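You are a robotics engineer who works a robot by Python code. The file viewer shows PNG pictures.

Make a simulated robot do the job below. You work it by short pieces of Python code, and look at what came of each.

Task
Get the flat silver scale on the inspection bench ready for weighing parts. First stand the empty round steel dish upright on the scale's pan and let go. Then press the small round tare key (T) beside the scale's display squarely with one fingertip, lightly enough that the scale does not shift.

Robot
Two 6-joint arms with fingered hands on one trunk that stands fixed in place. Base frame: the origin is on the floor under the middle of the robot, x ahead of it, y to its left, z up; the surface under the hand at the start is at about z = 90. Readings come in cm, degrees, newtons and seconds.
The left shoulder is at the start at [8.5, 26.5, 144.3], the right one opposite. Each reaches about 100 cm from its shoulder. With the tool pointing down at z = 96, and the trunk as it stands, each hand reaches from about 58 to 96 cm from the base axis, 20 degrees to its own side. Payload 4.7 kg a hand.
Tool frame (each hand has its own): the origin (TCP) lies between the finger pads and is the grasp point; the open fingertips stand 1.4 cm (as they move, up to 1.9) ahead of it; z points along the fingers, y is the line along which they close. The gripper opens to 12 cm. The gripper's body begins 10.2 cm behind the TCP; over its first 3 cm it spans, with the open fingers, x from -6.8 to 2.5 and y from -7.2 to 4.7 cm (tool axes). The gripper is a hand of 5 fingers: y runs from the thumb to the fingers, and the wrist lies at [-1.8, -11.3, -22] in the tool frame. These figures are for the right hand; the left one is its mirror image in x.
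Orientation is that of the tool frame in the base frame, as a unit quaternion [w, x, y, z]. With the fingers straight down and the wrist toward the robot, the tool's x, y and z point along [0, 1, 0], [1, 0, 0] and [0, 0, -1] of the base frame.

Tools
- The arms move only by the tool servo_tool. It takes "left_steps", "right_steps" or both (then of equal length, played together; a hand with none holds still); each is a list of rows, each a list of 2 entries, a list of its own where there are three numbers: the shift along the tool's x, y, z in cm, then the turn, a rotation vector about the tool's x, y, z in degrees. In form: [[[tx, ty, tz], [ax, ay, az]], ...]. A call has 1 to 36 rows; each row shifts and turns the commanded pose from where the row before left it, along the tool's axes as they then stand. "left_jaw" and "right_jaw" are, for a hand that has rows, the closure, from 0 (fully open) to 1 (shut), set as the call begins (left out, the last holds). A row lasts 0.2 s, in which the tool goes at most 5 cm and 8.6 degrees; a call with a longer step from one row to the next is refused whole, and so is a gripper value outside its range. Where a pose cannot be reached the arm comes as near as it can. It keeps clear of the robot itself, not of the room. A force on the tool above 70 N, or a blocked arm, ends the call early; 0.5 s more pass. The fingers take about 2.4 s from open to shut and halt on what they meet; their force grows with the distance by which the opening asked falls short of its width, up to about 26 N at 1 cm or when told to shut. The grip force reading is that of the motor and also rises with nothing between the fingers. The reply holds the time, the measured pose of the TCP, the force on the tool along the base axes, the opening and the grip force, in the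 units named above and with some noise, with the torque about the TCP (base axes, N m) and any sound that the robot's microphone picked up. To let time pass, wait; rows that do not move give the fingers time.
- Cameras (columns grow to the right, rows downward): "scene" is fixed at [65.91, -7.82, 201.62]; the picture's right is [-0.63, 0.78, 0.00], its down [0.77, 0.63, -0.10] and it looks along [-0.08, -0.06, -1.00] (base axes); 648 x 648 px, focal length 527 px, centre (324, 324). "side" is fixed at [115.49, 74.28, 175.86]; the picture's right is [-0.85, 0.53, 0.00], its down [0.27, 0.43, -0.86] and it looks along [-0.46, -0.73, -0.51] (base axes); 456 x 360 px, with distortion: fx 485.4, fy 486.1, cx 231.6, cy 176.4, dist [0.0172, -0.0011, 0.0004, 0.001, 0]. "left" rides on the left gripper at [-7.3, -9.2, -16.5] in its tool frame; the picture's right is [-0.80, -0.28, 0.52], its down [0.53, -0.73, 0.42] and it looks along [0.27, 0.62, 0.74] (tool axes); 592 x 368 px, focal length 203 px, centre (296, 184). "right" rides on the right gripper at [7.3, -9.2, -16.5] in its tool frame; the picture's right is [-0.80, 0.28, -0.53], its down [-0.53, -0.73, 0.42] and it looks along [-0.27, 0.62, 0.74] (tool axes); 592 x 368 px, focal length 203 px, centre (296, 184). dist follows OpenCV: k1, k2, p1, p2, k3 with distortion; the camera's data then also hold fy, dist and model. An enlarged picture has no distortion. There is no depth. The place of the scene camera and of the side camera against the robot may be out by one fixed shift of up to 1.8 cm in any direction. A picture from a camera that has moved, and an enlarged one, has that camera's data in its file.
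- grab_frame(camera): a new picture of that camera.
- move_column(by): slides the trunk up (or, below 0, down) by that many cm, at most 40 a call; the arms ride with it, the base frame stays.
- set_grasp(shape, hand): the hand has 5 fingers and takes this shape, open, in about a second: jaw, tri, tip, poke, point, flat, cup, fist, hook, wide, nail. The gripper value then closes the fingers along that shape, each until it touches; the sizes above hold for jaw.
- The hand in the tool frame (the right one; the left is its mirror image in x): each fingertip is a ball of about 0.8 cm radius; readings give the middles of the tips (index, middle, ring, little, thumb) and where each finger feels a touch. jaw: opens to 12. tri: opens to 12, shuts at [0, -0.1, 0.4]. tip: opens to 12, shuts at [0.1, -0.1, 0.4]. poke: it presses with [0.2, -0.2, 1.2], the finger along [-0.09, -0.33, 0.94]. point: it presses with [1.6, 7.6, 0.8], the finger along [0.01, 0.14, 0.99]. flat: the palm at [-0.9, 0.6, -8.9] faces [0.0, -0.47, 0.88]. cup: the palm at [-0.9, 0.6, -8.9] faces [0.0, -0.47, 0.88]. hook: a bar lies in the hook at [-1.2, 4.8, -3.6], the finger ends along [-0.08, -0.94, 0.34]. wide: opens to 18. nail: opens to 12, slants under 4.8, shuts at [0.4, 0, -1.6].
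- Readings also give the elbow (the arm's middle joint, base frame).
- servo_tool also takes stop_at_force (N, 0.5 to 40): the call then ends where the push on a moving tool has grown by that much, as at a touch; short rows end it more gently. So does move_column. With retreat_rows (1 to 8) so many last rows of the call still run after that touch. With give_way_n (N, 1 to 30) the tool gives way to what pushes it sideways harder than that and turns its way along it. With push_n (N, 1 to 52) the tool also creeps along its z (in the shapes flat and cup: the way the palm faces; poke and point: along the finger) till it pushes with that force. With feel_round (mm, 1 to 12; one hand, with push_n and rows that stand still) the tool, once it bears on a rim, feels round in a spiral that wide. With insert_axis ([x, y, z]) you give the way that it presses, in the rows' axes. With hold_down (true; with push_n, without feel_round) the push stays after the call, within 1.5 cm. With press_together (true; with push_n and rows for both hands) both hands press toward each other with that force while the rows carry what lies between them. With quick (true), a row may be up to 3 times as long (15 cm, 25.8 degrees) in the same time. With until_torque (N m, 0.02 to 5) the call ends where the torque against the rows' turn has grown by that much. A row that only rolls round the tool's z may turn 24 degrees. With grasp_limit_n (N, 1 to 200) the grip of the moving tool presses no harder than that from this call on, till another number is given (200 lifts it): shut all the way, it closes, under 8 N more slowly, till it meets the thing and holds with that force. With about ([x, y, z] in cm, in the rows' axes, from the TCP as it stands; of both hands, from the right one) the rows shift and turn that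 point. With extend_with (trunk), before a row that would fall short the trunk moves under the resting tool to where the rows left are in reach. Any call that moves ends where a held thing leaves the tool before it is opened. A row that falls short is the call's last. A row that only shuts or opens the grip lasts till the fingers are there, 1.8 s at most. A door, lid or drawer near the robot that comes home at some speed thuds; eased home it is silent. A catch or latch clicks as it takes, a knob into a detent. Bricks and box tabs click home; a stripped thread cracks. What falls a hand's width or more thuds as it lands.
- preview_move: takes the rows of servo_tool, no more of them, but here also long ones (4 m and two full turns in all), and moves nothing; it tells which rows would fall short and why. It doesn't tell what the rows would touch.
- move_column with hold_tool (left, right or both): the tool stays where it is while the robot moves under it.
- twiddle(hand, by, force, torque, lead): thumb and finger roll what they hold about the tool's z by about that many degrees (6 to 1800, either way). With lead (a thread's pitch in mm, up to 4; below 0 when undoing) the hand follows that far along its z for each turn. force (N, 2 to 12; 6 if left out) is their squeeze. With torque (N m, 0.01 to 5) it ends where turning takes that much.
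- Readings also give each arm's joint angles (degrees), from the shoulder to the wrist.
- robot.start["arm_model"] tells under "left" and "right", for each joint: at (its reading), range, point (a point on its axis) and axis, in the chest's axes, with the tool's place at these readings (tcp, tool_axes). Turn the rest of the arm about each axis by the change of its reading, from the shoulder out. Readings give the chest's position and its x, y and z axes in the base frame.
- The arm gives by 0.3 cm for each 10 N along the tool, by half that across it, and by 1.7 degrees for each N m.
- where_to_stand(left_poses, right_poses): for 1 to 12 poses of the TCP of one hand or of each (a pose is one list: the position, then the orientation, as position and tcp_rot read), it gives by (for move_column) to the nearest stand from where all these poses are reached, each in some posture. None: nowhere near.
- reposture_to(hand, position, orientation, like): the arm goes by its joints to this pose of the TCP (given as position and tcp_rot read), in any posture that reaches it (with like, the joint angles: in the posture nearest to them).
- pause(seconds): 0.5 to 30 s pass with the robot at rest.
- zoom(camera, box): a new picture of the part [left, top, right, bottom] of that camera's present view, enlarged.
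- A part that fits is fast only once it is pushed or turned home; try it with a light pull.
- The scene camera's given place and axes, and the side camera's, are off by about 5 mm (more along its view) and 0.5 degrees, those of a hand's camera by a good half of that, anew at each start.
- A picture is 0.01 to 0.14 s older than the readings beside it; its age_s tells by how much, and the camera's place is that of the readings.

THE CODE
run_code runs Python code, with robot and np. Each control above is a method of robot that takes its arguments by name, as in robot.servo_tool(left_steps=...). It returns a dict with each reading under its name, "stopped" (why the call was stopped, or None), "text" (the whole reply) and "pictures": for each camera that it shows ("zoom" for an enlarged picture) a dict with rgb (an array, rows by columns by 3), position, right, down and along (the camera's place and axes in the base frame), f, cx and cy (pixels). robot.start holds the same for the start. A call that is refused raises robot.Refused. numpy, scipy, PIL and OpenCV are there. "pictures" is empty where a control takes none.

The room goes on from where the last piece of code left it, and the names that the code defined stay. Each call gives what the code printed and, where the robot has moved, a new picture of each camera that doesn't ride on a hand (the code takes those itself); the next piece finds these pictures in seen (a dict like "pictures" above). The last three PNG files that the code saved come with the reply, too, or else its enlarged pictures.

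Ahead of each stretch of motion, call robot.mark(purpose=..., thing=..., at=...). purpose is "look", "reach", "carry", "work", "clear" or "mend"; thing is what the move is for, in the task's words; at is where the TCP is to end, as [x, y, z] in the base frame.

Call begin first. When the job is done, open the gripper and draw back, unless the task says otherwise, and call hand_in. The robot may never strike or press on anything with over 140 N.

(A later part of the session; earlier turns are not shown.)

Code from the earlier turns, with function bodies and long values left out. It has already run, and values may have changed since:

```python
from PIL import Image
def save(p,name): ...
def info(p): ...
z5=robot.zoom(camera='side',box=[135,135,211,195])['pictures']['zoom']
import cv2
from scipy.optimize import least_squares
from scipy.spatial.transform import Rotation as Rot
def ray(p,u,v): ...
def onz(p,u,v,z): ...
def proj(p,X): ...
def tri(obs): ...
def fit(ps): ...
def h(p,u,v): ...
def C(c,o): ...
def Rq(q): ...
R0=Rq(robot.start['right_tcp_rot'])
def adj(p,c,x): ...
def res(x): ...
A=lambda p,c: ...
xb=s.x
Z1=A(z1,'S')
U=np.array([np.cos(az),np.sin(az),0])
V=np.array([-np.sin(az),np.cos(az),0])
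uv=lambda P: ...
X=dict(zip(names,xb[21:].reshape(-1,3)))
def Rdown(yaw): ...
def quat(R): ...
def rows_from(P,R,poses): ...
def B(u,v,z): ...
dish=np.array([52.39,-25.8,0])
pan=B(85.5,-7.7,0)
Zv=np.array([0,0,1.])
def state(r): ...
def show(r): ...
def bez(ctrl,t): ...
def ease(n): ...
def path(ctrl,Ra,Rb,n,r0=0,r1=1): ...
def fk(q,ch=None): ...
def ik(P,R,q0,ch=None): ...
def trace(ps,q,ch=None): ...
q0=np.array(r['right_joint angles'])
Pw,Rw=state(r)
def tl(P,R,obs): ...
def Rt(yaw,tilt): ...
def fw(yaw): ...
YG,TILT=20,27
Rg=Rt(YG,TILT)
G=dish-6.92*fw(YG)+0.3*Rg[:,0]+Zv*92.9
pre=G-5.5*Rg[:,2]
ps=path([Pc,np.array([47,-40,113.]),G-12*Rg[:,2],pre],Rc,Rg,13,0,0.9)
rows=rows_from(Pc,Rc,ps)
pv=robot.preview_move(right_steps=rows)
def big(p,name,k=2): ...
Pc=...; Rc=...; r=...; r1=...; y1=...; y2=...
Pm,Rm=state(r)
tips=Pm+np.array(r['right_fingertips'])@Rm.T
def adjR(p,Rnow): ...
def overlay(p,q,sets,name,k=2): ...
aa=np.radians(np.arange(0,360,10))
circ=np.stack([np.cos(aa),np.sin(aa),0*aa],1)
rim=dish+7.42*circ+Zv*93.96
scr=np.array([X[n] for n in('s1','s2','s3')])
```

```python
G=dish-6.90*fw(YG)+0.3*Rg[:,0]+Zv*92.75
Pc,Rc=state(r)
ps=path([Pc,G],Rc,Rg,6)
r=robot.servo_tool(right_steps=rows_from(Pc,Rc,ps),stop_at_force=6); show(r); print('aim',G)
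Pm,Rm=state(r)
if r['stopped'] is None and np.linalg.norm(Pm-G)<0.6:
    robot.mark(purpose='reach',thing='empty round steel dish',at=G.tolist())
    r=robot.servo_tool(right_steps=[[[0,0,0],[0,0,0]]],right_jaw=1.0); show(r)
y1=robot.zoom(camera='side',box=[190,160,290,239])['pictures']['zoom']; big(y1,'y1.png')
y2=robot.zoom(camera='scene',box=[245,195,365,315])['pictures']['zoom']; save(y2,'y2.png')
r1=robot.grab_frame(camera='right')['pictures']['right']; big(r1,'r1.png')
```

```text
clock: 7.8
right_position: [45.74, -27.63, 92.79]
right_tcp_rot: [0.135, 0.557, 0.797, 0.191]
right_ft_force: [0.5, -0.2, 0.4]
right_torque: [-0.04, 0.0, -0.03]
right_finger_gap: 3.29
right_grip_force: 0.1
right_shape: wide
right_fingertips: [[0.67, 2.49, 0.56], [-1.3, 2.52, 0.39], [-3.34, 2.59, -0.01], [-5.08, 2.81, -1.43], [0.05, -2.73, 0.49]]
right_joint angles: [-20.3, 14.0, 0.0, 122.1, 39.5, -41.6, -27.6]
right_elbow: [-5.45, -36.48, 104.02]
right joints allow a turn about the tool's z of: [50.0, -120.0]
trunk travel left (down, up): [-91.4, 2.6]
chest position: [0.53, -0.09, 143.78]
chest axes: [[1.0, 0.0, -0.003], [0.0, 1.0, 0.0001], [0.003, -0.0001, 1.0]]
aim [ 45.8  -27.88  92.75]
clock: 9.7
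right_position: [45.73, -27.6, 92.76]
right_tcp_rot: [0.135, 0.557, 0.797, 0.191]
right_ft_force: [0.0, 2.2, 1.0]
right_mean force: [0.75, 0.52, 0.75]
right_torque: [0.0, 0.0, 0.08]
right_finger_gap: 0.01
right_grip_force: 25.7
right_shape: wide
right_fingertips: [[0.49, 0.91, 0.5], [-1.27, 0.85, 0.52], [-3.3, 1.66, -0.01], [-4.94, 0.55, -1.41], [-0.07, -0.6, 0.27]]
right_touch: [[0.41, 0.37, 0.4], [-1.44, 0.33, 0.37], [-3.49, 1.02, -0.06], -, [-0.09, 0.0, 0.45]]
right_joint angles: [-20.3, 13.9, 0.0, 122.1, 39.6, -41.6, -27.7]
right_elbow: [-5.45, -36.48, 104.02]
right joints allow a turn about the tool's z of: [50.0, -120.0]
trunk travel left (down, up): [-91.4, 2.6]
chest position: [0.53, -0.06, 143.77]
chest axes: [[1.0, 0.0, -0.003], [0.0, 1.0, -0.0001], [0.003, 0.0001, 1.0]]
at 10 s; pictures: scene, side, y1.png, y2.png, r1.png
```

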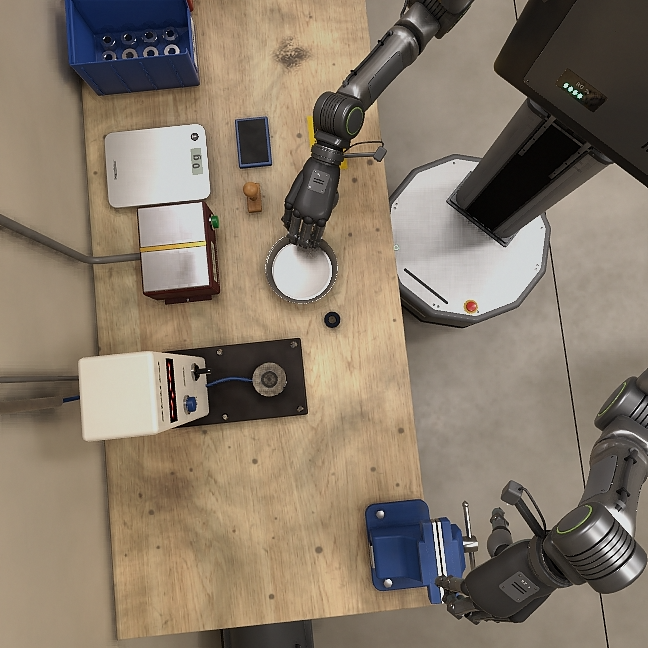

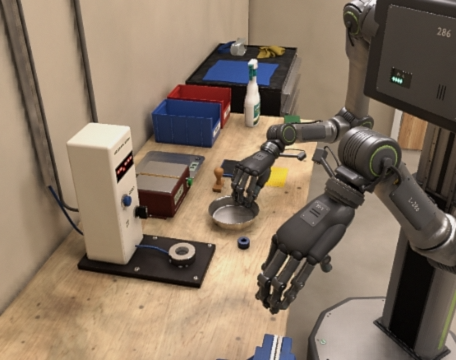

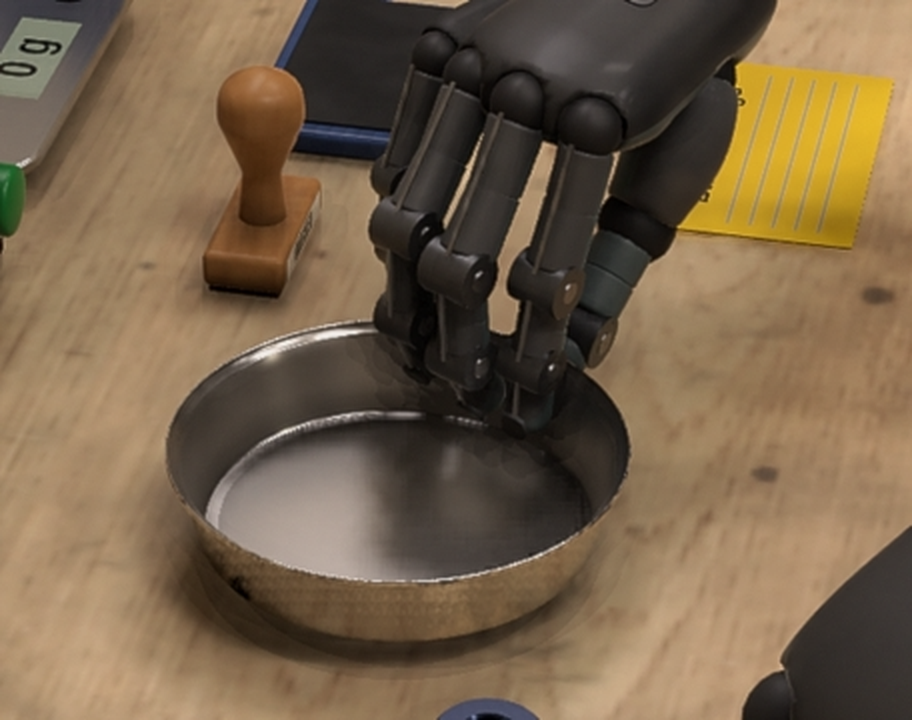

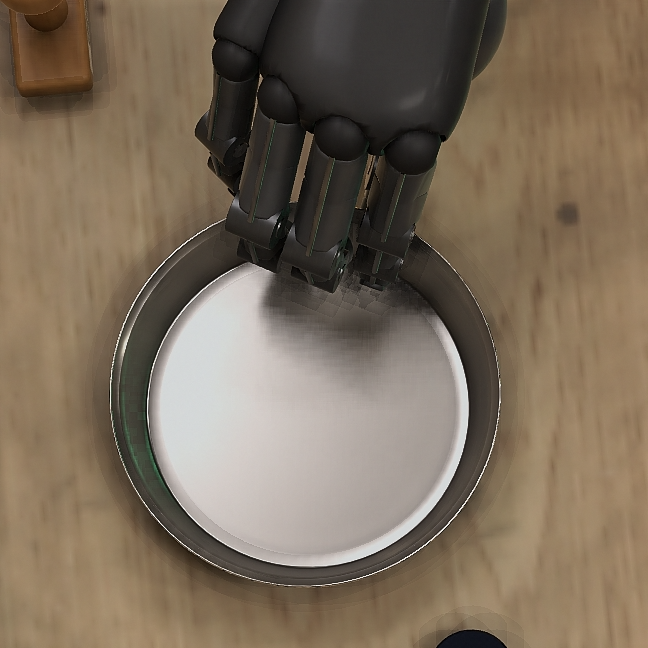

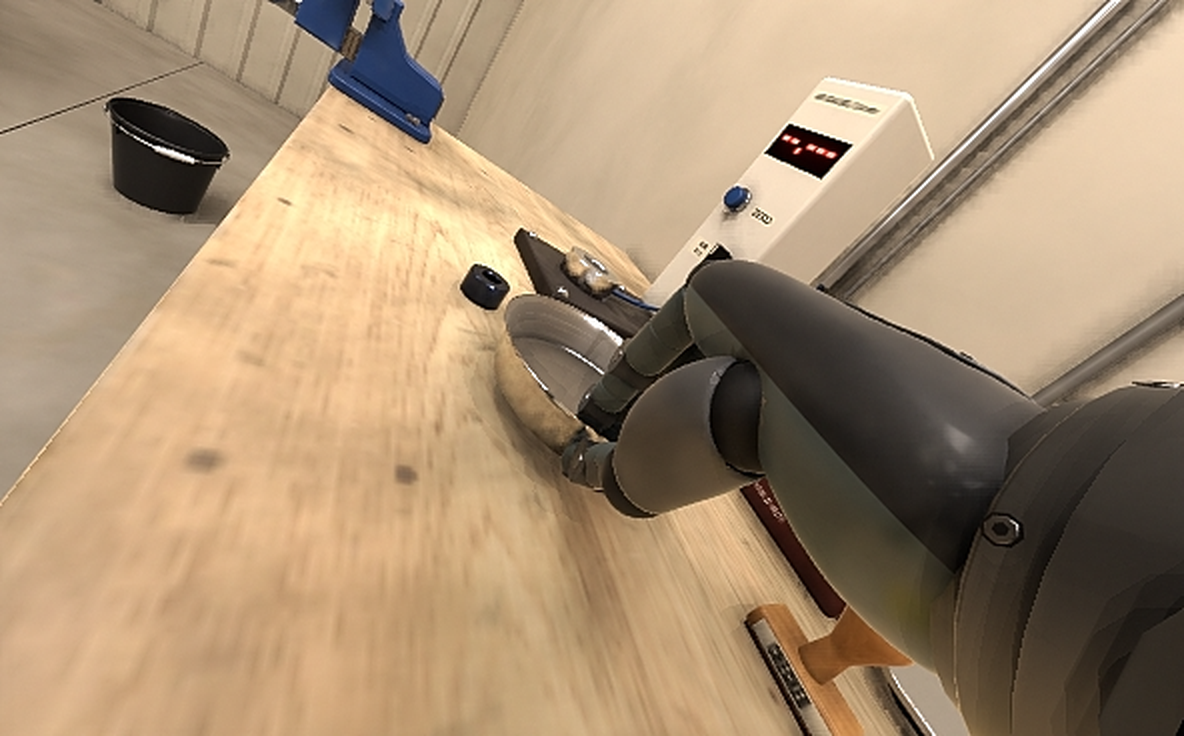

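```python
Pg,Rgm=state(r)
Pc,Rc=Pg,Rgm
L=Pg+np.array([0.6,-3.0,11.5])
robot.mark(purpose='carry',thing='empty round steel dish',at=L.tolist())
ps=path([Pc,Pc+Zv*8,L],Rc,Rt(17,27),8,0.4,1)
rows=rows_from(Pc,Rc,ps)
pv=robot.preview_move(right_steps=rows); print(pv['text'])
if 'every row is in reach' in pv['text']:
    r=robot.servo_tool(right_steps=rows); show(r)
    y1=robot.zoom(camera='side',box=[180,125,290,212])['pictures']['zoom']; big(y1,'y1.png')
    y2=robot.zoom(camera='scene',box=[225,180,355,310])['pictures']['zoom']; save(y2,'y2.png')
```

```text
every row is in reach
right fingertips at the last pose, as now bent (base frame): [[47.2, -30.3, 104.2], [47.6, -31.8, 104.2], [48.6, -33.6, 104.9], [47.6, -35.7, 105.7], [45.9, -31.1, 103.7]]
clock: 11.9
right_position: [46.32, -30.87, 104.25]
right_tcp_rot: [0.136, 0.58, 0.781, 0.188]
right_ft_force: [0.4, -0.2, -2.5]
right_torque: [-0.1, 0.2, 0.0]
right_finger_gap: 0.01
right_grip_force: 26.2
right_shape: wide
right_fingertips: [[0.91, 0.93, 0.58], [-1.27, 0.85, 0.52], [-3.22, 1.59, -0.02], [-5.05, 0.4, -1.41], [0.13, -0.54, 0.27]]
right_touch: [[1.03, 0.65, 0.14], [-1.38, 0.36, 0.38], [-3.45, 1.05, -0.24], -, [0.14, -0.12, 0.41]]
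right_joint angles: [-16.0, 27.7, 0.0, 137.5, 29.4, -52.7, 1.8]
right_elbow: [-1.72, -46.11, 106.76]
right joints allow a turn about the tool's z of: [70.0, -120.0]
trunk travel left (down, up): [-91.4, 2.6]
chest position: [0.44, -0.07, 143.71]
chest axes: [[1.0, 0.0, -0.0032], [0.0, 1.0, 0.0007], [0.0032, -0.0007, 1.0]]
at 12 s; pictures: scene, side, y1.png, y2.png
```

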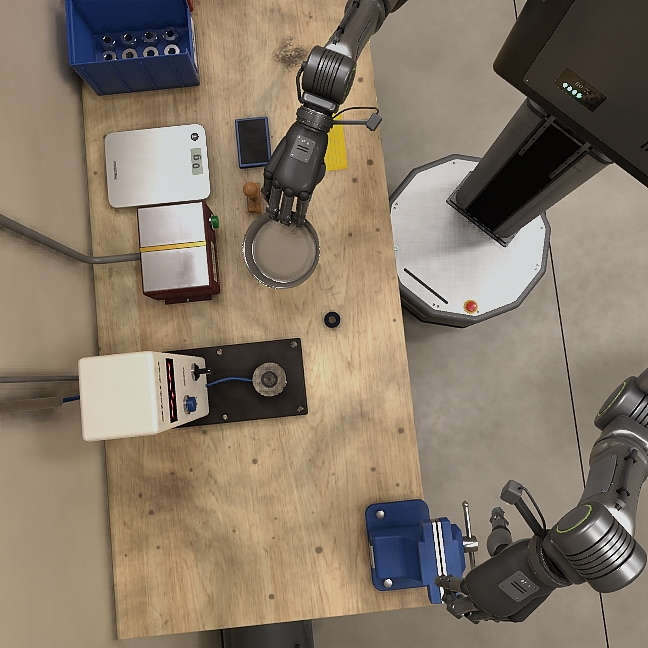

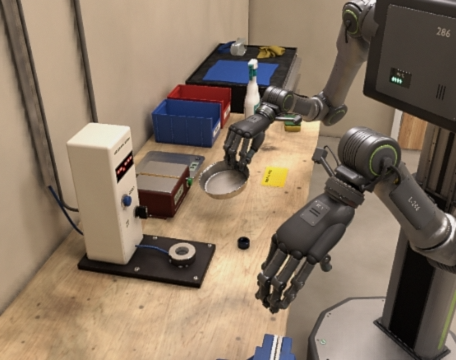

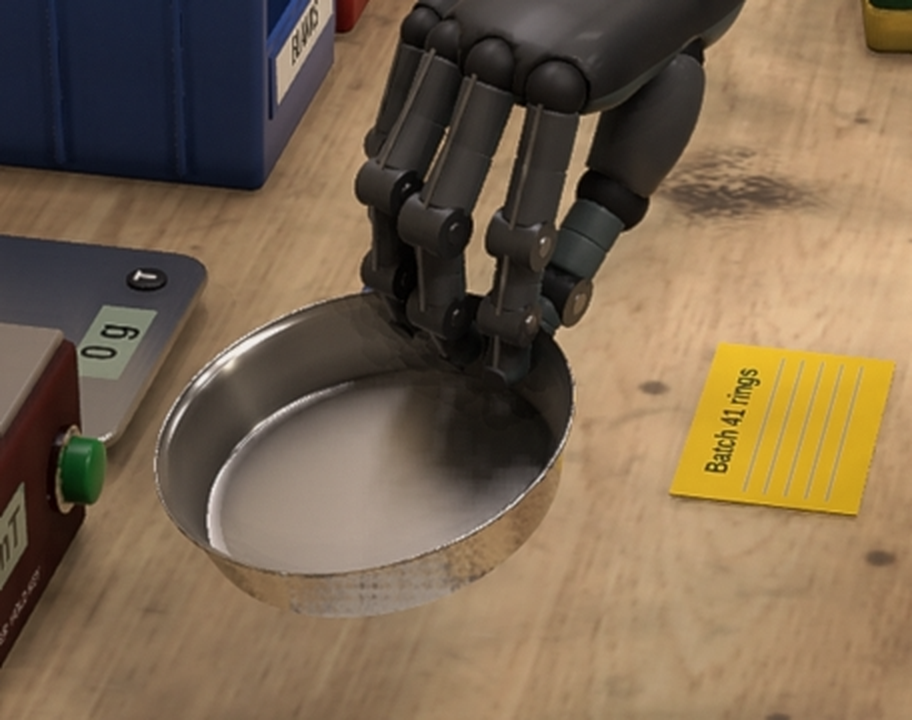

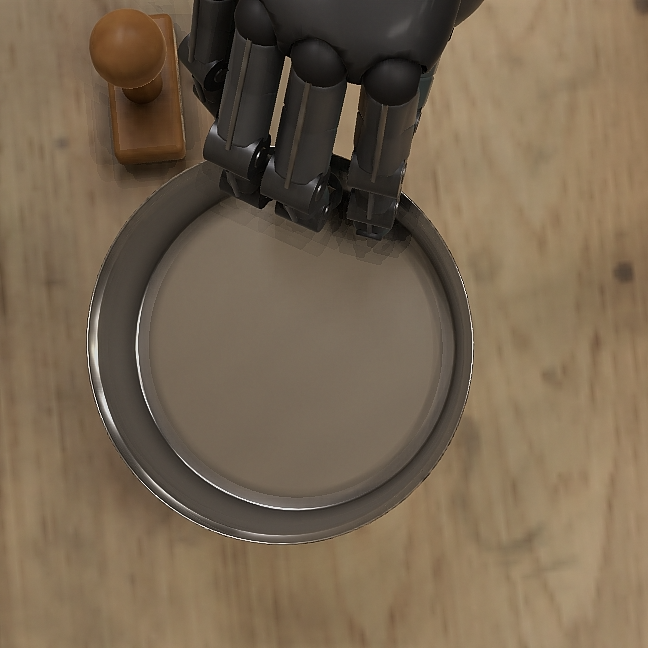

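```python
def fit3(obs,c0):
    def res(x):
        n=np.array([x[3],x[4],1.]);n/=np.linalg.norm(n);rr=[]
        for p,pp in obs:
            for u,v in pp:
                o,d=ray(p,u,v);t=((x[:3]-o)@n)/(d@n);rr.append(np.linalg.norm(o+t*d-x[:3])-7.42)
        return rr
    s=least_squares(res,np.r_[c0,0.1,0]);n=np.array([s.x[3],s.x[4],1.]);return s.x[:3],n/np.linalg.norm(n),np.abs(s.fun).max()
half=lambda L:[(u/2,v/2) for u,v in L]
c1,n1,e1=fit3([(A(y2,'S'),[(87,342),(473,352),(281,544),(140,205),(200,163),(144,487),(418,487),(440,236)]),
 (A(y1,'D'),half([(155,465),(575,402),(310,574),(360,293),(240,336),(500,510),(200,548),(420,556)]))],[53,-29,103])
print(c1,n1,e1,'tilt',np.degrees(np.arccos(n1[2])),'toward az',np.degrees(np.arctan2(n1[1],n1[0])))
Pm,Rm=state(r)
ct=Rm.T@(c1-Pm); nt=Rm.T@n1; print('in tool',ct,nt)
c0t=Rgm.T@(dish+Zv*93.96-Pg); print('before',c0t,Rgm.T@Zv)
```

```text
[ 53.27 -29.53 103.53] [0.26 0.04 0.96] 0.12292918090769867 tilt 15.469121888301645 toward az 7.930758272527185
in tool [-0.74  5.96  3.81] [-0.04  0.67 -0.74]
before [-0.6   6.67  2.06] [-0.    0.45 -0.89]
at 12 s; pictures: none, as the robot has not moved
```

```python
YP=-32
ax=np.cross(n1,Zv); ang=np.arcsin(np.linalg.norm(ax)); ax/=np.linalg.norm(ax)
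Rlev=Rot.from_rotvec(ax*np.radians(12.0)).as_matrix()@Rm
def yawed(R,d): return Rot.from_rotvec(Zv*np.radians(d)).as_matrix()@R
Rp=yawed(Rlev,YP-17)
off=Rp@ct; print(off, Rp@nt)
Pp=np.r_[(pan-off)[:2],91.67+2.86]; print(Pp,uv(Pp))
hov=Pp+Zv*3.2
ctrl=[Pm,Pm+np.array([0.3,-7,3.5]),Pp+np.array([0,4,14.5]),Pp+Zv*13.5,hov]
n=17; ps0=path(ctrl,Rm,Rm,n); ps=[]
for (p,_),s_ in zip(ps0,ease(n)):
    w=np.clip(s_/0.25,0,1); wy=np.clip(s_/0.88,0,1)
    ps.append((p,yawed(Rot.from_rotvec(ax*np.radians(12.0)*w).as_matrix()@Rm,(YP-17)*wy)))
rows=rows_from(Pm,Rm,ps); print(max(np.linalg.norm(a) for a,b in rows),max(np.linalg.norm(b) for a,b in rows))
def dishpts(P,R):
    c=P+R@ct; nn=R@nt; a=np.cross(nn,[0,1,0]);a/=np.linalg.norm(a);b=np.cross(nn,a)
    cc=np.outer(np.cos(aa),a)+np.outer(np.sin(aa),b)
    return np.vstack([c+7.42*cc,c-4.06*nn+6.1*cc,c-4.06*nn+3*cc])
def boxd(Xs,lo,hi):
    Q=np.stack([Xs@U,Xs@V,Xs[:,2]],1); return np.linalg.norm(np.maximum(0,np.maximum(np.array(lo)-Q,Q-np.array(hi))),axis=1).min()
q=np.array(r['right_joint angles'])
for p,R in ps+[(Pp,Rp)]:
    q,e=ik(p,R,q); js=fk(q)[2]; D=dishpts(p,R); cam=(p+R@np.array([7.3,-9.2,-16.5]))[None]
    arm=np.linspace(js[3],js[5],12)
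    print(p.round(1),q.round(0),round(e,2),'box %.1f stamp %.1f cam-stamp %.1f arm-bottle %.1f'%(boxd(D,[73,3.6,89],[86.5,20,98.7]),boxd(D,[62,-1,89],[66,4,97.4]),boxd(cam,[62,-1,89],[66,4,97.4]),boxd(arm,[58,-54,89],[66,-45,118])),'low %.1f'%D[:,2].min(),'elbow',uv(js[3]).round(0),'wrist',uv(js[5]).round(0))
pv=robot.preview_move(right_steps=rows); print(pv['text'])
```

```text
[ 5.57 -4.36  0.77] [ 0.05 -0.04  1.  ]
[ 49.9  -61.15  94.53] [78.47 -8.5  94.53]
2.80559510160303 4.668282950161827
[ 46.4 -32.  104.8] [-17.  29.   0. 137.  28. -50.   5.] 0.0 box 7.4 stamp 6.3 cam-stamp 27.2 arm-bottle 27.8 low 98.8 elbow [ 31. -36. 107.] wrist [ 47.  -9. 119.]
[ 46.5 -33.5 105.3] [-18.  31.   0. 137.  25. -46.   8.] 0.0 box 6.6 stamp 5.8 cam-stamp 26.8 arm-bottle 27.1 low 99.8 elbow [ 32. -37. 108.] wrist [ 47. -10. 119.]
[ 46.7 -35.3 105.8] [-20.  33.   0. 137.  20. -42.  13.] 0.0 box 5.3 stamp 5.6 cam-stamp 26.1 arm-bottle 26.4 low 100.8 elbow [ 32. -38. 109.] wrist [ 47. -11. 118.]
[ 46.9 -37.3 106.3] [-21.  34.   0. 136.  14. -38.  20.] 0.0 box 4.3 stamp 5.7 cam-stamp 25.3 arm-bottle 25.8 low 101.9 elbow [ 31. -40. 110.] wrist [ 47. -12. 118.]
[ 47.2 -39.6 106.7] [-23.  36.   0. 134.   6. -34.  28.] 0.0 box 4.4 stamp 6.2 cam-stamp 24.2 arm-bottle 25.3 low 103.0 elbow [ 31. -41. 111.] wrist [ 47. -13. 117.]
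[ 47.5 -42.1 107.1] [-23.  38.   0. 134.  -0. -35.  37.] 0.0 box 4.7 stamp 6.7 cam-stamp 23.4 arm-bottle 23.9 low 103.4 elbow [ 33. -42. 112.] wrist [ 48. -13. 117.]
[ 47.9 -44.8 107.3] [-23.  41.   0. 133.  -6. -37.  45.] 0.0 box 5.0 stamp 7.0 cam-stamp 22.5 arm-bottle 22.5 low 103.7 elbow [ 34. -43. 113.] wrist [ 49. -14. 117.]
[ 48.3 -47.5 107.5] [-22.  43.   0. 132. -11. -39.  52.] 0.0 box 5.2 stamp 7.3 cam-stamp 21.6 arm-bottle 21.1 low 103.9 elbow [ 35. -43. 114.] wrist [ 50. -14. 118.]
[ 48.6 -50.3 107.5] [-22.  45.   0. 130. -14. -42.  58.] 0.0 box 5.2 stamp 8.2 cam-stamp 20.5 arm-bottle 19.9 low 103.9 elbow [ 36. -44. 115.] wrist [ 51. -15. 118.]
[ 49.  -53.  107.3] [-22.  47.   0. 128. -17. -44.  63.] 0.0 box 5.0 stamp 9.5 cam-stamp 19.4 arm-bottle 18.8 low 103.7 elbow [ 37. -44. 116.] wrist [ 53. -15. 117.]
[ 49.3 -55.7 106.8] [-21.  48.   0. 126. -19. -46.  66.] 0.0 box 4.7 stamp 10.9 cam-stamp 18.2 arm-bottle 18.1 low 103.2 elbow [ 38. -44. 116.] wrist [ 54. -15. 117.]
[ 49.6 -58.  105.8] [-20.  47.   0. 123. -21. -47.  69.] 0.0 box 4.4 stamp 12.3 cam-stamp 16.7 arm-bottle 17.8 low 102.2 elbow [ 38. -43. 116.] wrist [ 55. -15. 116.]
[ 49.8 -59.7 104.3] [-19.  45.   0. 120. -24. -48.  70.] 0.0 box 4.4 stamp 13.4 cam-stamp 14.8 arm-bottle 18.2 low 100.6 elbow [ 38. -42. 115.] wrist [ 56. -15. 114.]
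[ 49.9 -60.6 102.3] [-18.  42.   0. 117. -27. -48.  71.] 0.0 box 4.8 stamp 13.9 cam-stamp 12.7 arm-bottle 19.4 low 98.7 elbow [ 37. -41. 113.] wrist [ 56. -15. 112.]
[ 49.9 -61.  100.5] [-18.  41.   0. 114. -29. -46.  71.] 0.0 box 4.6 stamp 13.8 cam-stamp 11.0 arm-bottle 20.0 low 96.9 elbow [ 36. -40. 112.] wrist [ 57. -15. 111.]
[ 49.9 -61.1  99. ] [-18.  39.   0. 112. -31. -43.  72.] 0.0 box 4.0 stamp 13.5 cam-stamp 9.6 arm-bottle 20.6 low 95.3 elbow [ 36. -40. 112.] wrist [ 57. -15. 109.]
[ 49.9 -61.2  97.7] [-18.  38.   0. 110. -32. -42.  73.] 0.0 box 3.9 stamp 13.3 cam-stamp 8.5 arm-bottle 21.1 low 94.1 elbow [ 35. -39. 111.] wrist [ 57. -15. 108.]
[ 49.9 -61.2  94.5] [-17.  35.   0. 105. -37. -37.  75.] 0.0 box 3.9 stamp 13.2 cam-stamp 6.1 arm-bottle 22.3 low 90.9 elbow [ 34. -38. 110.] wrist [ 57. -15. 105.]
every row is in reach
right fingertips at the last pose, as now bent (base frame): [[51.3, -60.9, 97.8], [50.1, -62.8, 98.0], [49.3, -64.5, 98.8], [46.8, -65.0, 99.2], [49.8, -60.8, 97.1]]
at 12 s; pictures: scene, side
```

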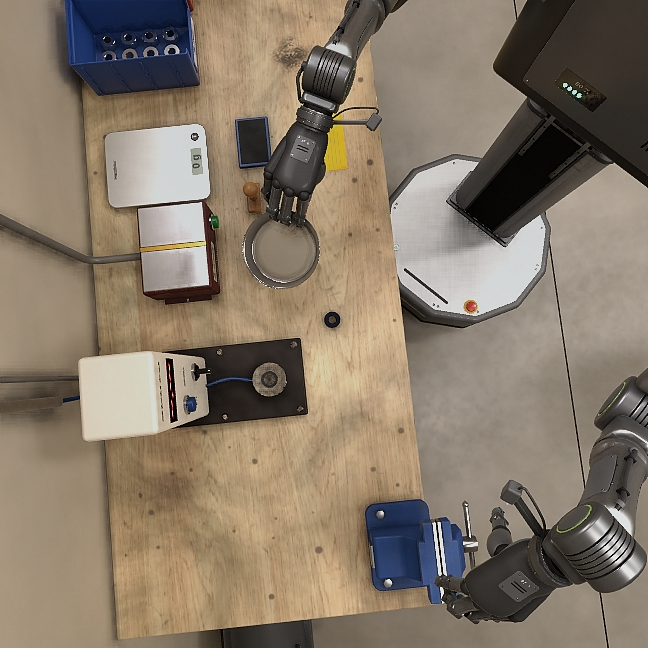

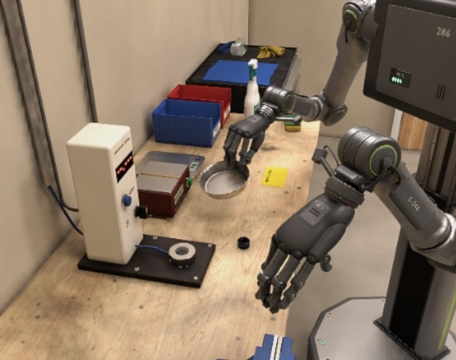

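```python
robot.mark(purpose='carry',thing='empty round steel dish',at=Pp.tolist())
r=robot.servo_tool(right_steps=rows); show(r); print('aim',hov)
y1=robot.zoom(camera='side',box=[130,110,240,197])['pictures']['zoom']; big(y1,'y1.png')
y2=robot.zoom(camera='scene',box=[85,90,245,250])['pictures']['zoom']; save(y2,'y2.png')
r1=robot.grab_frame(camera='right')['pictures']['right']; big(r1,'r1.png')
```

```text
clock: 16.0
right_position: [49.99, -61.25, 97.44]
right_tcp_rot: [0.294, 0.824, 0.46, 0.151]
right_ft_force: [0.7, 0.8, -3.0]
right_torque: [0.15, 0.18, 0.01]
right_finger_gap: 0.01
right_grip_force: 25.8
right_shape: wide
right_fingertips: [[0.65, 0.93, 0.59], [-1.24, 0.84, 0.53], [-3.34, 1.39, -0.1], [-5.05, 0.4, -1.41], [0.12, -0.71, 0.3]]
right_touch: [[0.8, 0.53, 0.18], [-1.43, 0.19, 0.19], [-3.37, 0.78, -0.32], -, [0.08, -0.07, 0.51]]
right_joint angles: [-18.0, 37.8, 0.0, 110.6, -32.5, -41.4, 73.4]
right_elbow: [-2.83, -52.46, 110.88]
right joints allow a turn about the tool's z of: [120.0, -40.0]
trunk travel left (down, up): [-91.4, 2.6]
chest position: [0.44, -0.17, 143.67]
chest axes: [[1.0, 0.0, -0.0033], [0.0, 1.0, 0.0013], [0.0033, -0.0013, 1.0]]
aim [ 49.9  -61.15  97.73]
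at 16 s; pictures: scene, side, y1.png, y2.png, r1.png
```

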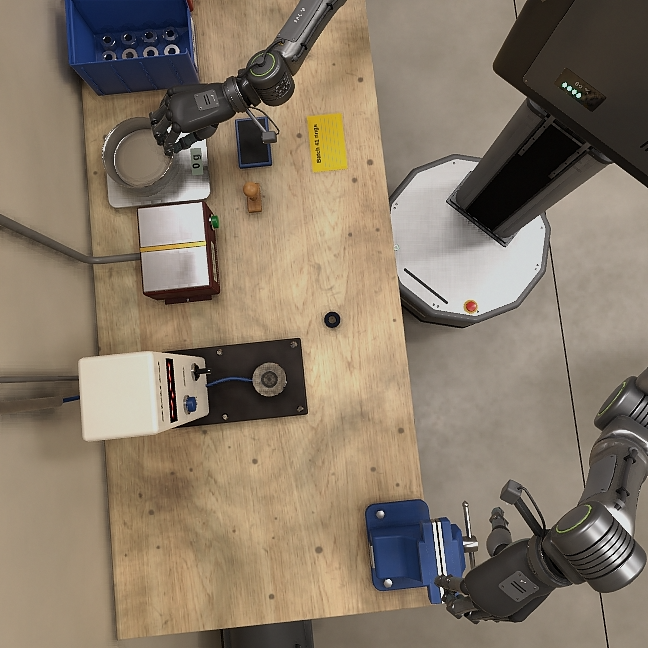

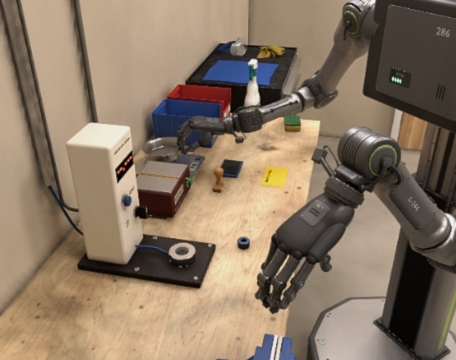

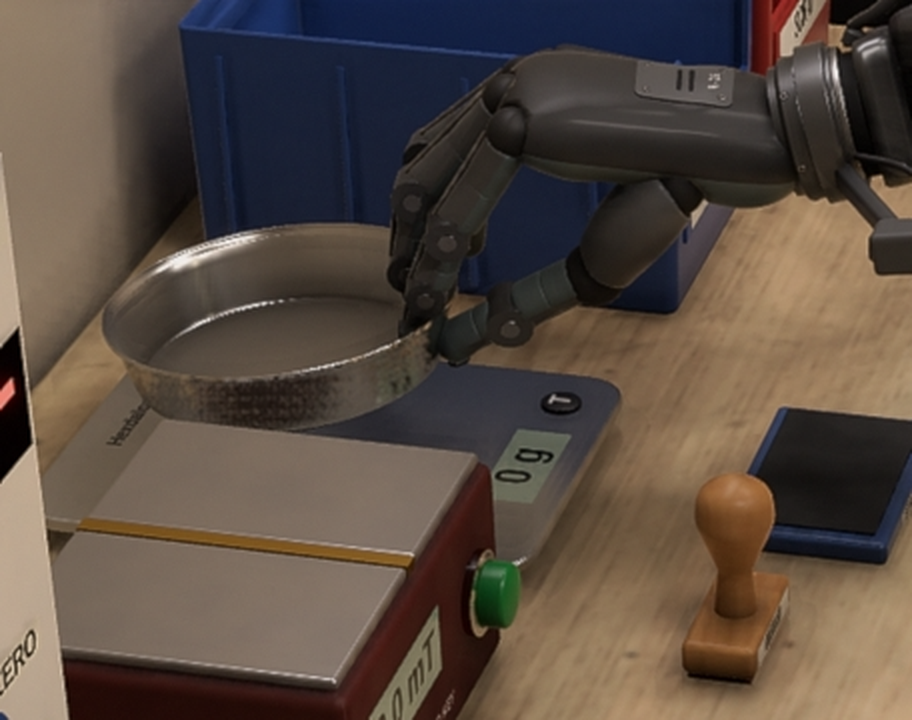

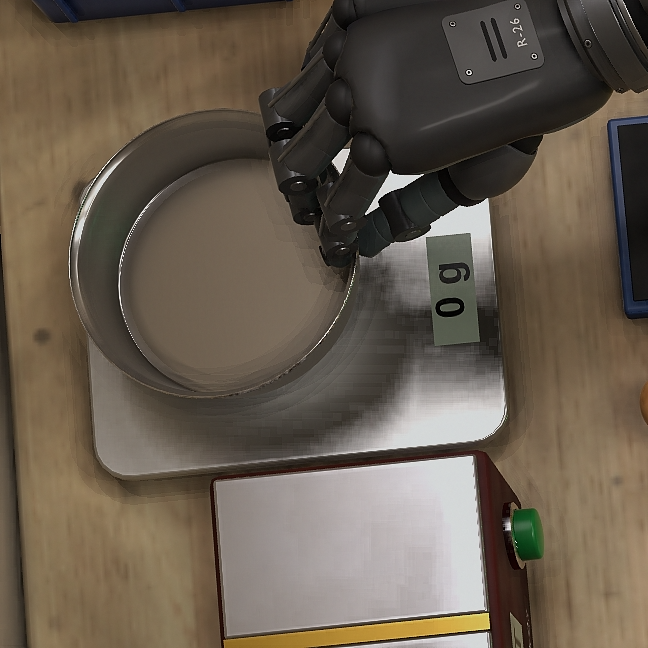

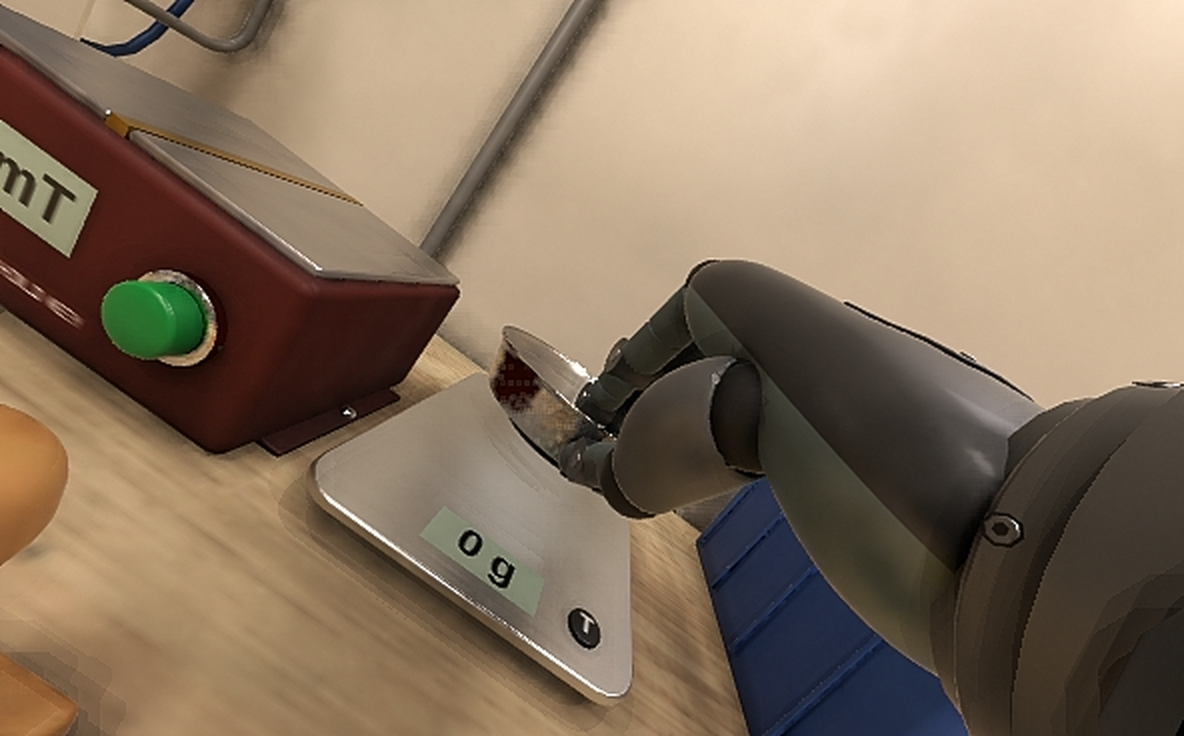

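```python
Pm,Rm=state(r)
c2,n2,e2=fit3([(A(y2,'S'),[(70,258),(216,109),(222,397),(356,275),(110,158),(115,364),(318,353)]),
 (A(y1,'D'),half([(103,322),(310,224),(220,380),(160,259),(380,350),(150,367),(230,233)]))],[55,-65,98])
print(c2,uv(c2),n2,e2,'tilt',np.degrees(np.arccos(n2[2])),'az',np.degrees(np.arctan2(n2[1],n2[0])))
print('in tool',Rm.T@(c2-Pm),Rm.T@n2,'rim above TCP when level',(c2-Pm)@n2)
rk=robot.zoom(camera='right',box=[190,230,350,340])['pictures']['zoom']; Pk,Rk=Pm,Rm
pp=np.array([X[n] for n in('T','d1','d2','d3','d4')])
overlay(rk,adjR(rk,Rm),[(pp,(255,0,0))],'o1.png'); print(proj(adjR(rk,Rm),pp)*2)
```

```text
[ 55.33 -65.67  98.3 ] [85.51 -7.9  98.3 ] [ 0.05 -0.06  1.  ] 0.18386887192977142 tilt 4.206801315087787 az -50.031790909152164
in tool [-0.92  5.89  3.63] [-0.04  0.68 -0.74] rim above TCP when level 1.3540844336368647
[[749.59 566.41]
 [612.99 402.28]
 [582.76 534.59]
 [279.74 163.81]
 [196.84 257.3 ]]
at 16 s; pictures: o1.png
```

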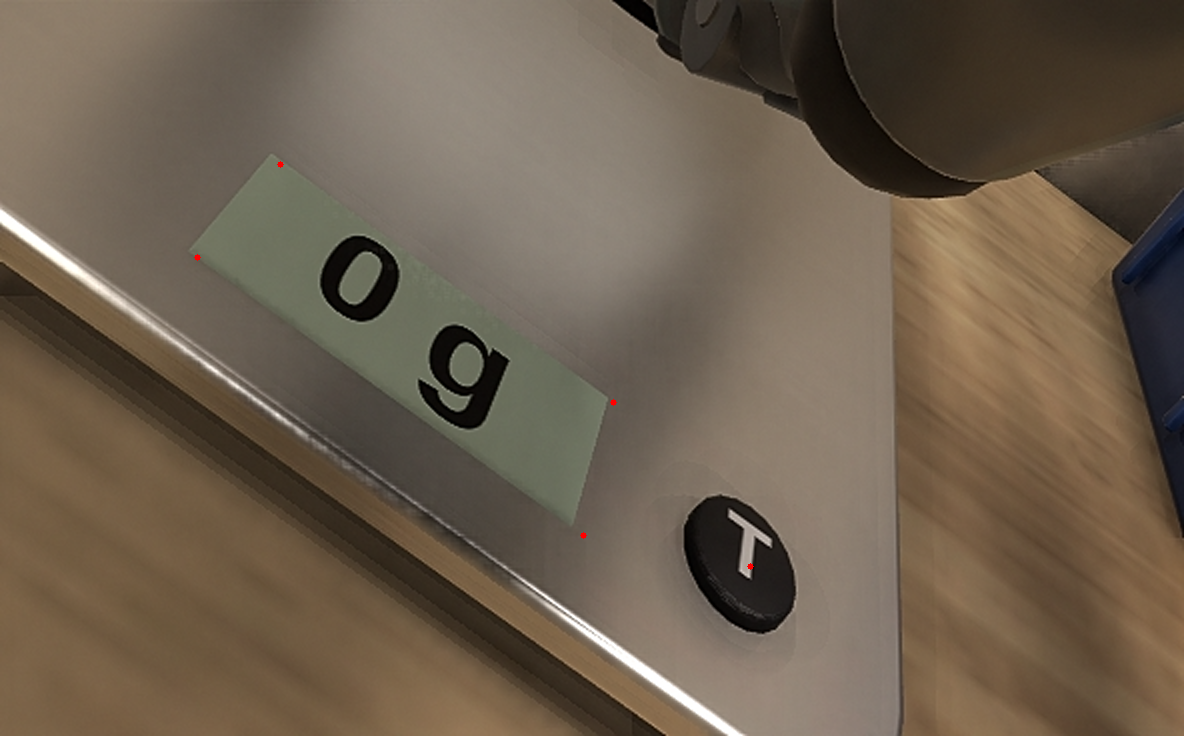

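```python
tgt=np.r_[(Pm+0.15*V)[:2],94.45]
robot.mark(purpose='carry',thing='empty round steel dish',at=tgt.tolist())
ps=path([Pm,tgt],Rm,Rm,7)
r=robot.servo_tool(right_steps=rows_from(Pm,Rm,ps),stop_at_force=4.5); show(r); print('aim',tgt)
y1=robot.zoom(camera='side',box=[130,120,225,195])['pictures']['zoom']; big(y1,'y1.png')
y2=robot.zoom(camera='scene',box=[90,100,220,230])['pictures']['zoom']; save(y2,'y2.png')
r1=robot.zoom(camera='right',box=[170,140,400,340])['pictures']['zoom']; big(r1,'r1.png')
```

```text
clock: 18.1
right_position: [50.06, -61.04, 94.64]
right_tcp_rot: [0.298, 0.824, 0.459, 0.15]
right_ft_force: [-0.9, 0.1, -0.4]
right_torque: [0.03, 0.08, -0.03]
right_finger_gap: 0.01
right_grip_force: 25.7
right_shape: wide
right_fingertips: [[0.66, 0.9, 0.52], [-1.24, 0.84, 0.53], [-3.25, 1.44, -0.17], [-5.05, 0.4, -1.41], [-0.09, -0.7, 0.29]]
right_touch: [[0.68, 0.4, 0.33], [-1.45, 0.24, 0.3], [-3.29, 0.81, -0.28], -, [-0.12, -0.2, 0.48]]
right_joint angles: [-17.3, 34.5, 0.0, 106.0, -37.7, -37.5, 75.6]
right_elbow: [-2.36, -50.6, 109.38]
right joints allow a turn about the tool's z of: [130.0, -40.0]
trunk travel left (down, up): [-91.4, 2.6]
chest position: [0.41, -0.14, 143.67]
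chest axes: [[1.0, 0.0, -0.0032], [0.0, 1.0, 0.0011], [0.0032, -0.0011, 1.0]]
aim [ 50.1  -61.14  94.45]
at 18 s; pictures: scene, side, y1.png, y2.png, r1.png
```

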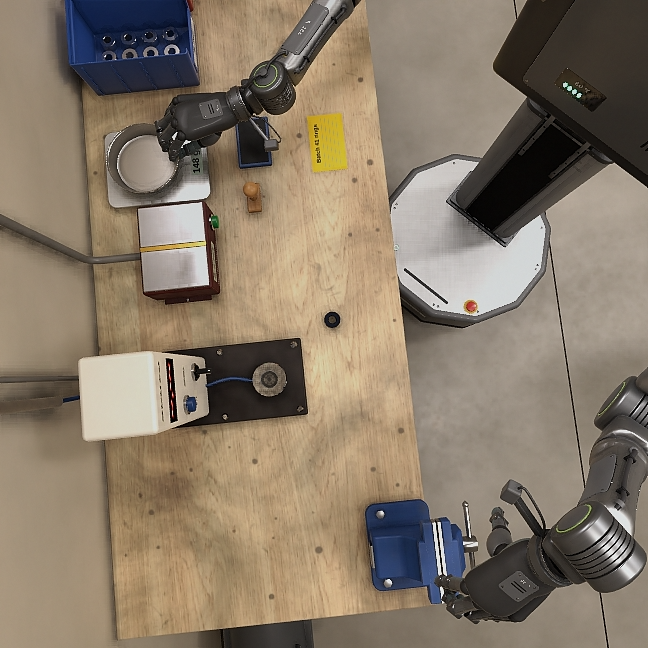

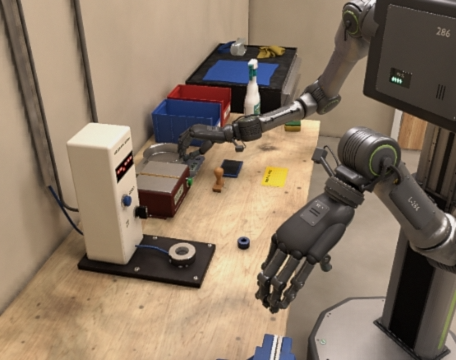

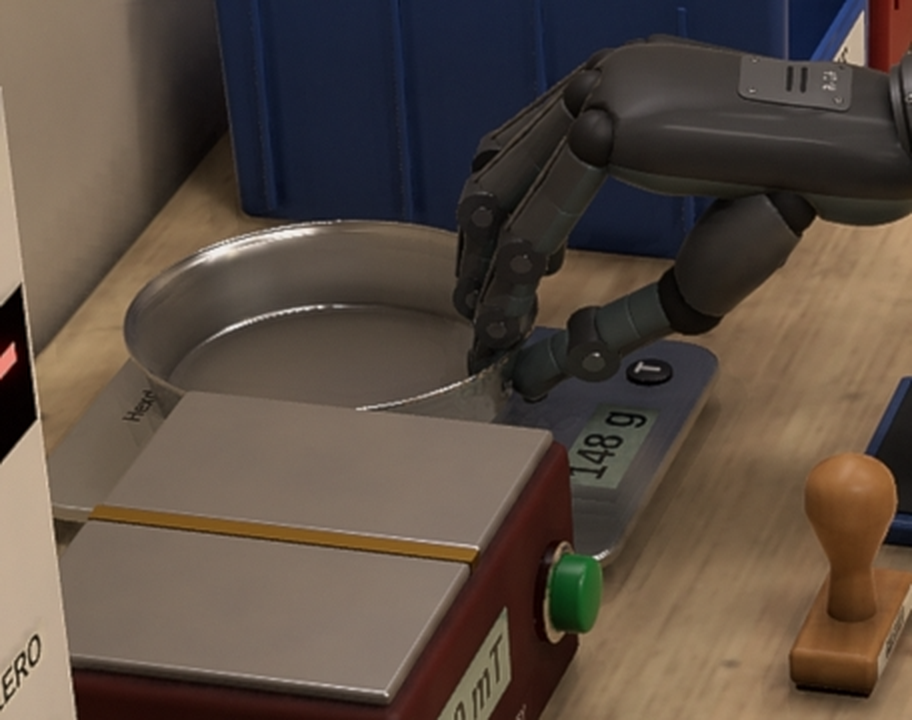

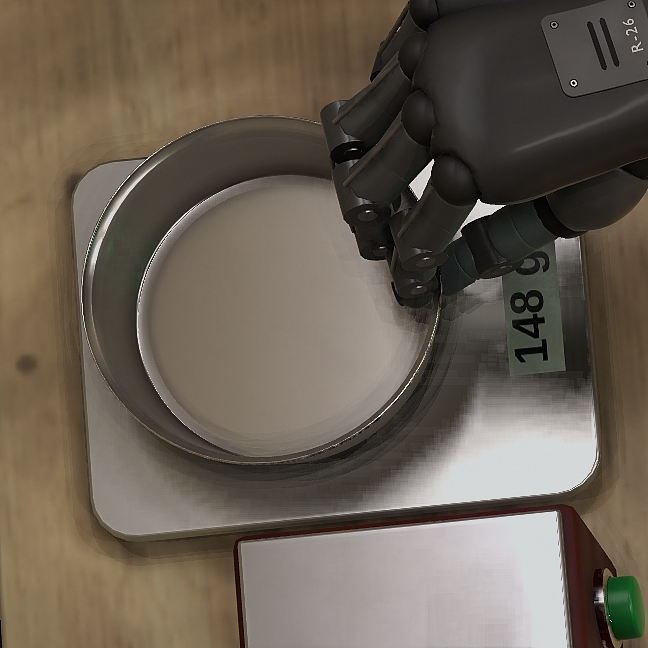

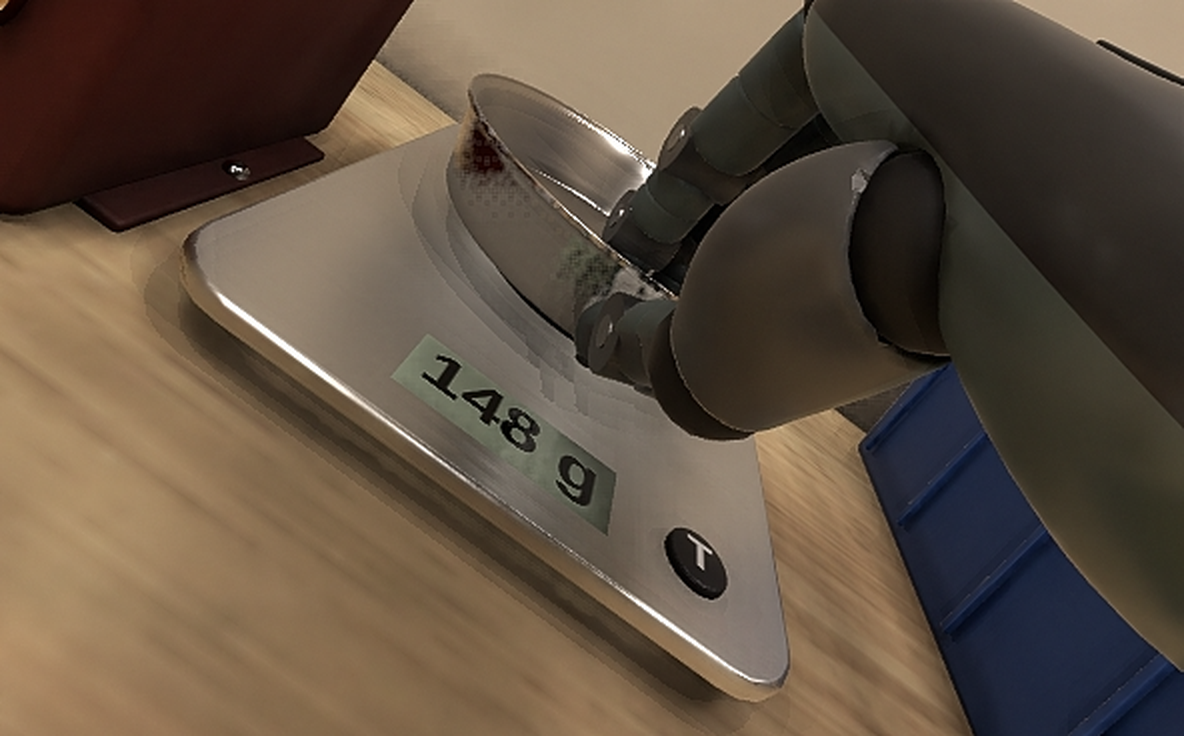

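```python
Pm,Rm=state(r)
c3,n3,e3=fit3([(A(y2,'S'),[(83,300),(262,116),(262,464),(440,300),(135,168),(133,415),(387,412)]),
 (A(y1,'D'),half([(125,328),(340,220),(370,409),(180,265),(470,383),(160,381),(250,232)]))],[55,-65,96])
print(c3,uv(c3),n3,e3,'tilt',np.degrees(np.arccos(n3[2])),'az',np.degrees(np.arctan2(n3[1],n3[0])))
for g in (-2.0,-2.3,-2.6): print(g,(Pm+Rm@np.array([0.05,g,0.47]))[2]-0.8)
rk2=adjR(r1,Rm); rk1=adjR(rk,Rk)
print('key',tri([(Z1,423.5,148.5),(A(z5,'D'),376,140),h(rk1,745,553),h(rk2,699,557)]))
print('d3',tri([(Z1,415,305),h(rk1,272,153),h(rk2,427,334)]),'d2',tri([(Z1,450,192),h(rk1,574,525),h(rk2,608,535)]))
```

```text
[ 55.3  -65.54  95.77] [85.39 -7.84 95.77] [0.01 0.01 1.  ] 0.16918478528109748 tilt 0.6821090447677083 az 29.85863149797897
-2.0 92.2168077777256
-2.3 92.02834768787196
-2.6 91.83988759801831
key (array([ 44.4 , -61.98,  91.83]), [0.08, 0.11, 0.05, 0.21])
d3 (array([ 51.18, -56.86,  91.61]), [0.13, 0.11, 0.18]) d2 (array([ 45.33, -59.46,  91.57]), [0.12, 0.09, 0.15])
at 18 s; pictures: none, as the robot has not moved
```

```python
KEY=np.array([44.38,-62.0,91.85])
fd=np.array([-0.09,-0.33,0.94]); fd/=np.linalg.norm(fd); ptip=np.array([0.2,-0.2,1.2])
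Rb=Rt(-30,19); v=Rb@fd; axk=np.cross(v,-Zv); Rk_=Rot.from_rotvec(axk/np.linalg.norm(axk)*np.arcsin(np.linalg.norm(axk))).as_matrix()@Rb
print(Rk_@fd)
Kp=KEY-Rk_@ptip; up=Kp+Zv*7.5; print(Kp,up)
out=Pm[:2]-c3[:2]; out=np.r_[out/np.linalg.norm(out),0]; wd=np.cos(np.radians(18))*Zv+np.sin(np.radians(18))*out
ps=path([Pm,Pm+6.5*wd,up],Rm,Rk_,9,0.3,1)
tp=np.array([[0.67,1.95,0.55],[-1.3,1.97,0.43],[-3.33,2.04,0],[-5.08,2.26,-1.45],[0.05,-2.18,0.47]])
prof=np.stack([np.linspace(6.0,7.42,30),np.linspace(92.1,95.75,30)],1)
def dd(X_): rr=np.linalg.norm(X_[:2]-c3[:2]); return np.linalg.norm(prof-[rr,X_[2]],axis=1).min()-0.8
q=np.array(r['right_joint angles'])
for p,R in [(Pm,Rm)]+ps+[(Kp,Rk_)]:
    q,e=ik(p,R,q); js=fk(q)[2]
    print(p.round(1),[round(dd(p+R@t),2) for t in tp],q.round(0),round(e,2),'bottle %.1f'%boxd(np.linspace(js[3],js[5],12),[58,-54,89],[66,-45,118]))
rows=rows_from(Pm,Rm,ps); print(max(np.linalg.norm(b) for a,b in rows))
pv=robot.preview_move(right_steps=rows); print(pv['text'])
```

```text
[ 0. -0. -1.]
[ 44.05 -62.16  93.03] [ 44.05 -62.16 100.53]
[ 50.1 -61.   94.6] [np.float64(1.1), np.float64(1.36), np.float64(0.88), np.float64(0.79), np.float64(1.05)] [-17.  34.   0. 105. -38. -37.  76.] 0.0 bottle 22.4
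[ 49.9 -60.9  95.3] [np.float64(1.14), np.float64(1.39), np.float64(0.96), np.float64(1.41), np.float64(1.01)] [-17.  35.   0. 107. -37. -38.  75.] 0.0 bottle 22.3
[ 49.6 -60.8  96.2] [np.float64(1.25), np.float64(1.49), np.float64(1.36), np.float64(2.31), np.float64(0.99)] [-18.  36.   0. 108. -36. -39.  74.] 0.0 bottle 22.1
[ 49.2 -60.6  97.2] [np.float64(1.8), np.float64(2.0), np.float64(2.16), np.float64(3.43), np.float64(1.06)] [-19.  37.   0. 111. -34. -41.  74.] 0.0 bottle 21.8
[ 48.5 -60.6  98.4] [np.float64(2.6), np.float64(2.73), np.float64(3.03), np.float64(4.49), np.float64(1.89)] [-19.  40.   0. 114. -26. -44.  71.] 0.0 bottle 20.2
[ 47.6 -60.7  99.4] [np.float64(3.4), np.float64(3.48), np.float64(3.88), np.float64(5.47), np.float64(3.11)] [-20.  45.   0. 117. -17. -47.  70.] 0.0 bottle 18.2
[ 46.5 -61.  100.1] [np.float64(4.0), np.float64(4.07), np.float64(4.58), np.float64(6.27), np.float64(4.28)] [-22.  50.   0. 118. -11. -49.  71.] 0.0 bottle 16.3
[ 45.5 -61.4 100.4] [np.float64(4.35), np.float64(4.46), np.float64(5.07), np.float64(6.83), np.float64(5.21)] [-23.  54.   0. 119.  -5. -49.  73.] 0.0 bottle 14.7
[ 44.6 -61.8 100.5] [np.float64(4.53), np.float64(4.7), np.float64(5.41), np.float64(7.21), np.float64(5.89)] [-25.  58.   0. 119.  -1. -48.  74.] 0.0 bottle 13.6
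[ 44.  -62.2 100.5] [np.float64(4.63), np.float64(4.86), np.float64(5.64), np.float64(7.46), np.float64(6.34)] [-26.  60.   0. 119.   2. -47.  75.] 0.0 bottle 13.1
[ 44.  -62.2  93. ] [np.float64(2.18), np.float64(2.78), np.float64(3.65), np.float64(4.49), np.float64(6.34)] [-23.  48.   0. 109.  -1. -40.  66.] 0.0 bottle 15.7
4.246973810865077
every row is in reach
right fingertips at the last pose, as now bent (base frame): [[45.2, -62.1, 100.5], [44.2, -63.7, 100.3], [43.5, -65.6, 100.9], [41.4, -66.5, 101.6], [43.5, -61.8, 100.1]]
at 18 s; pictures: scene, side
```

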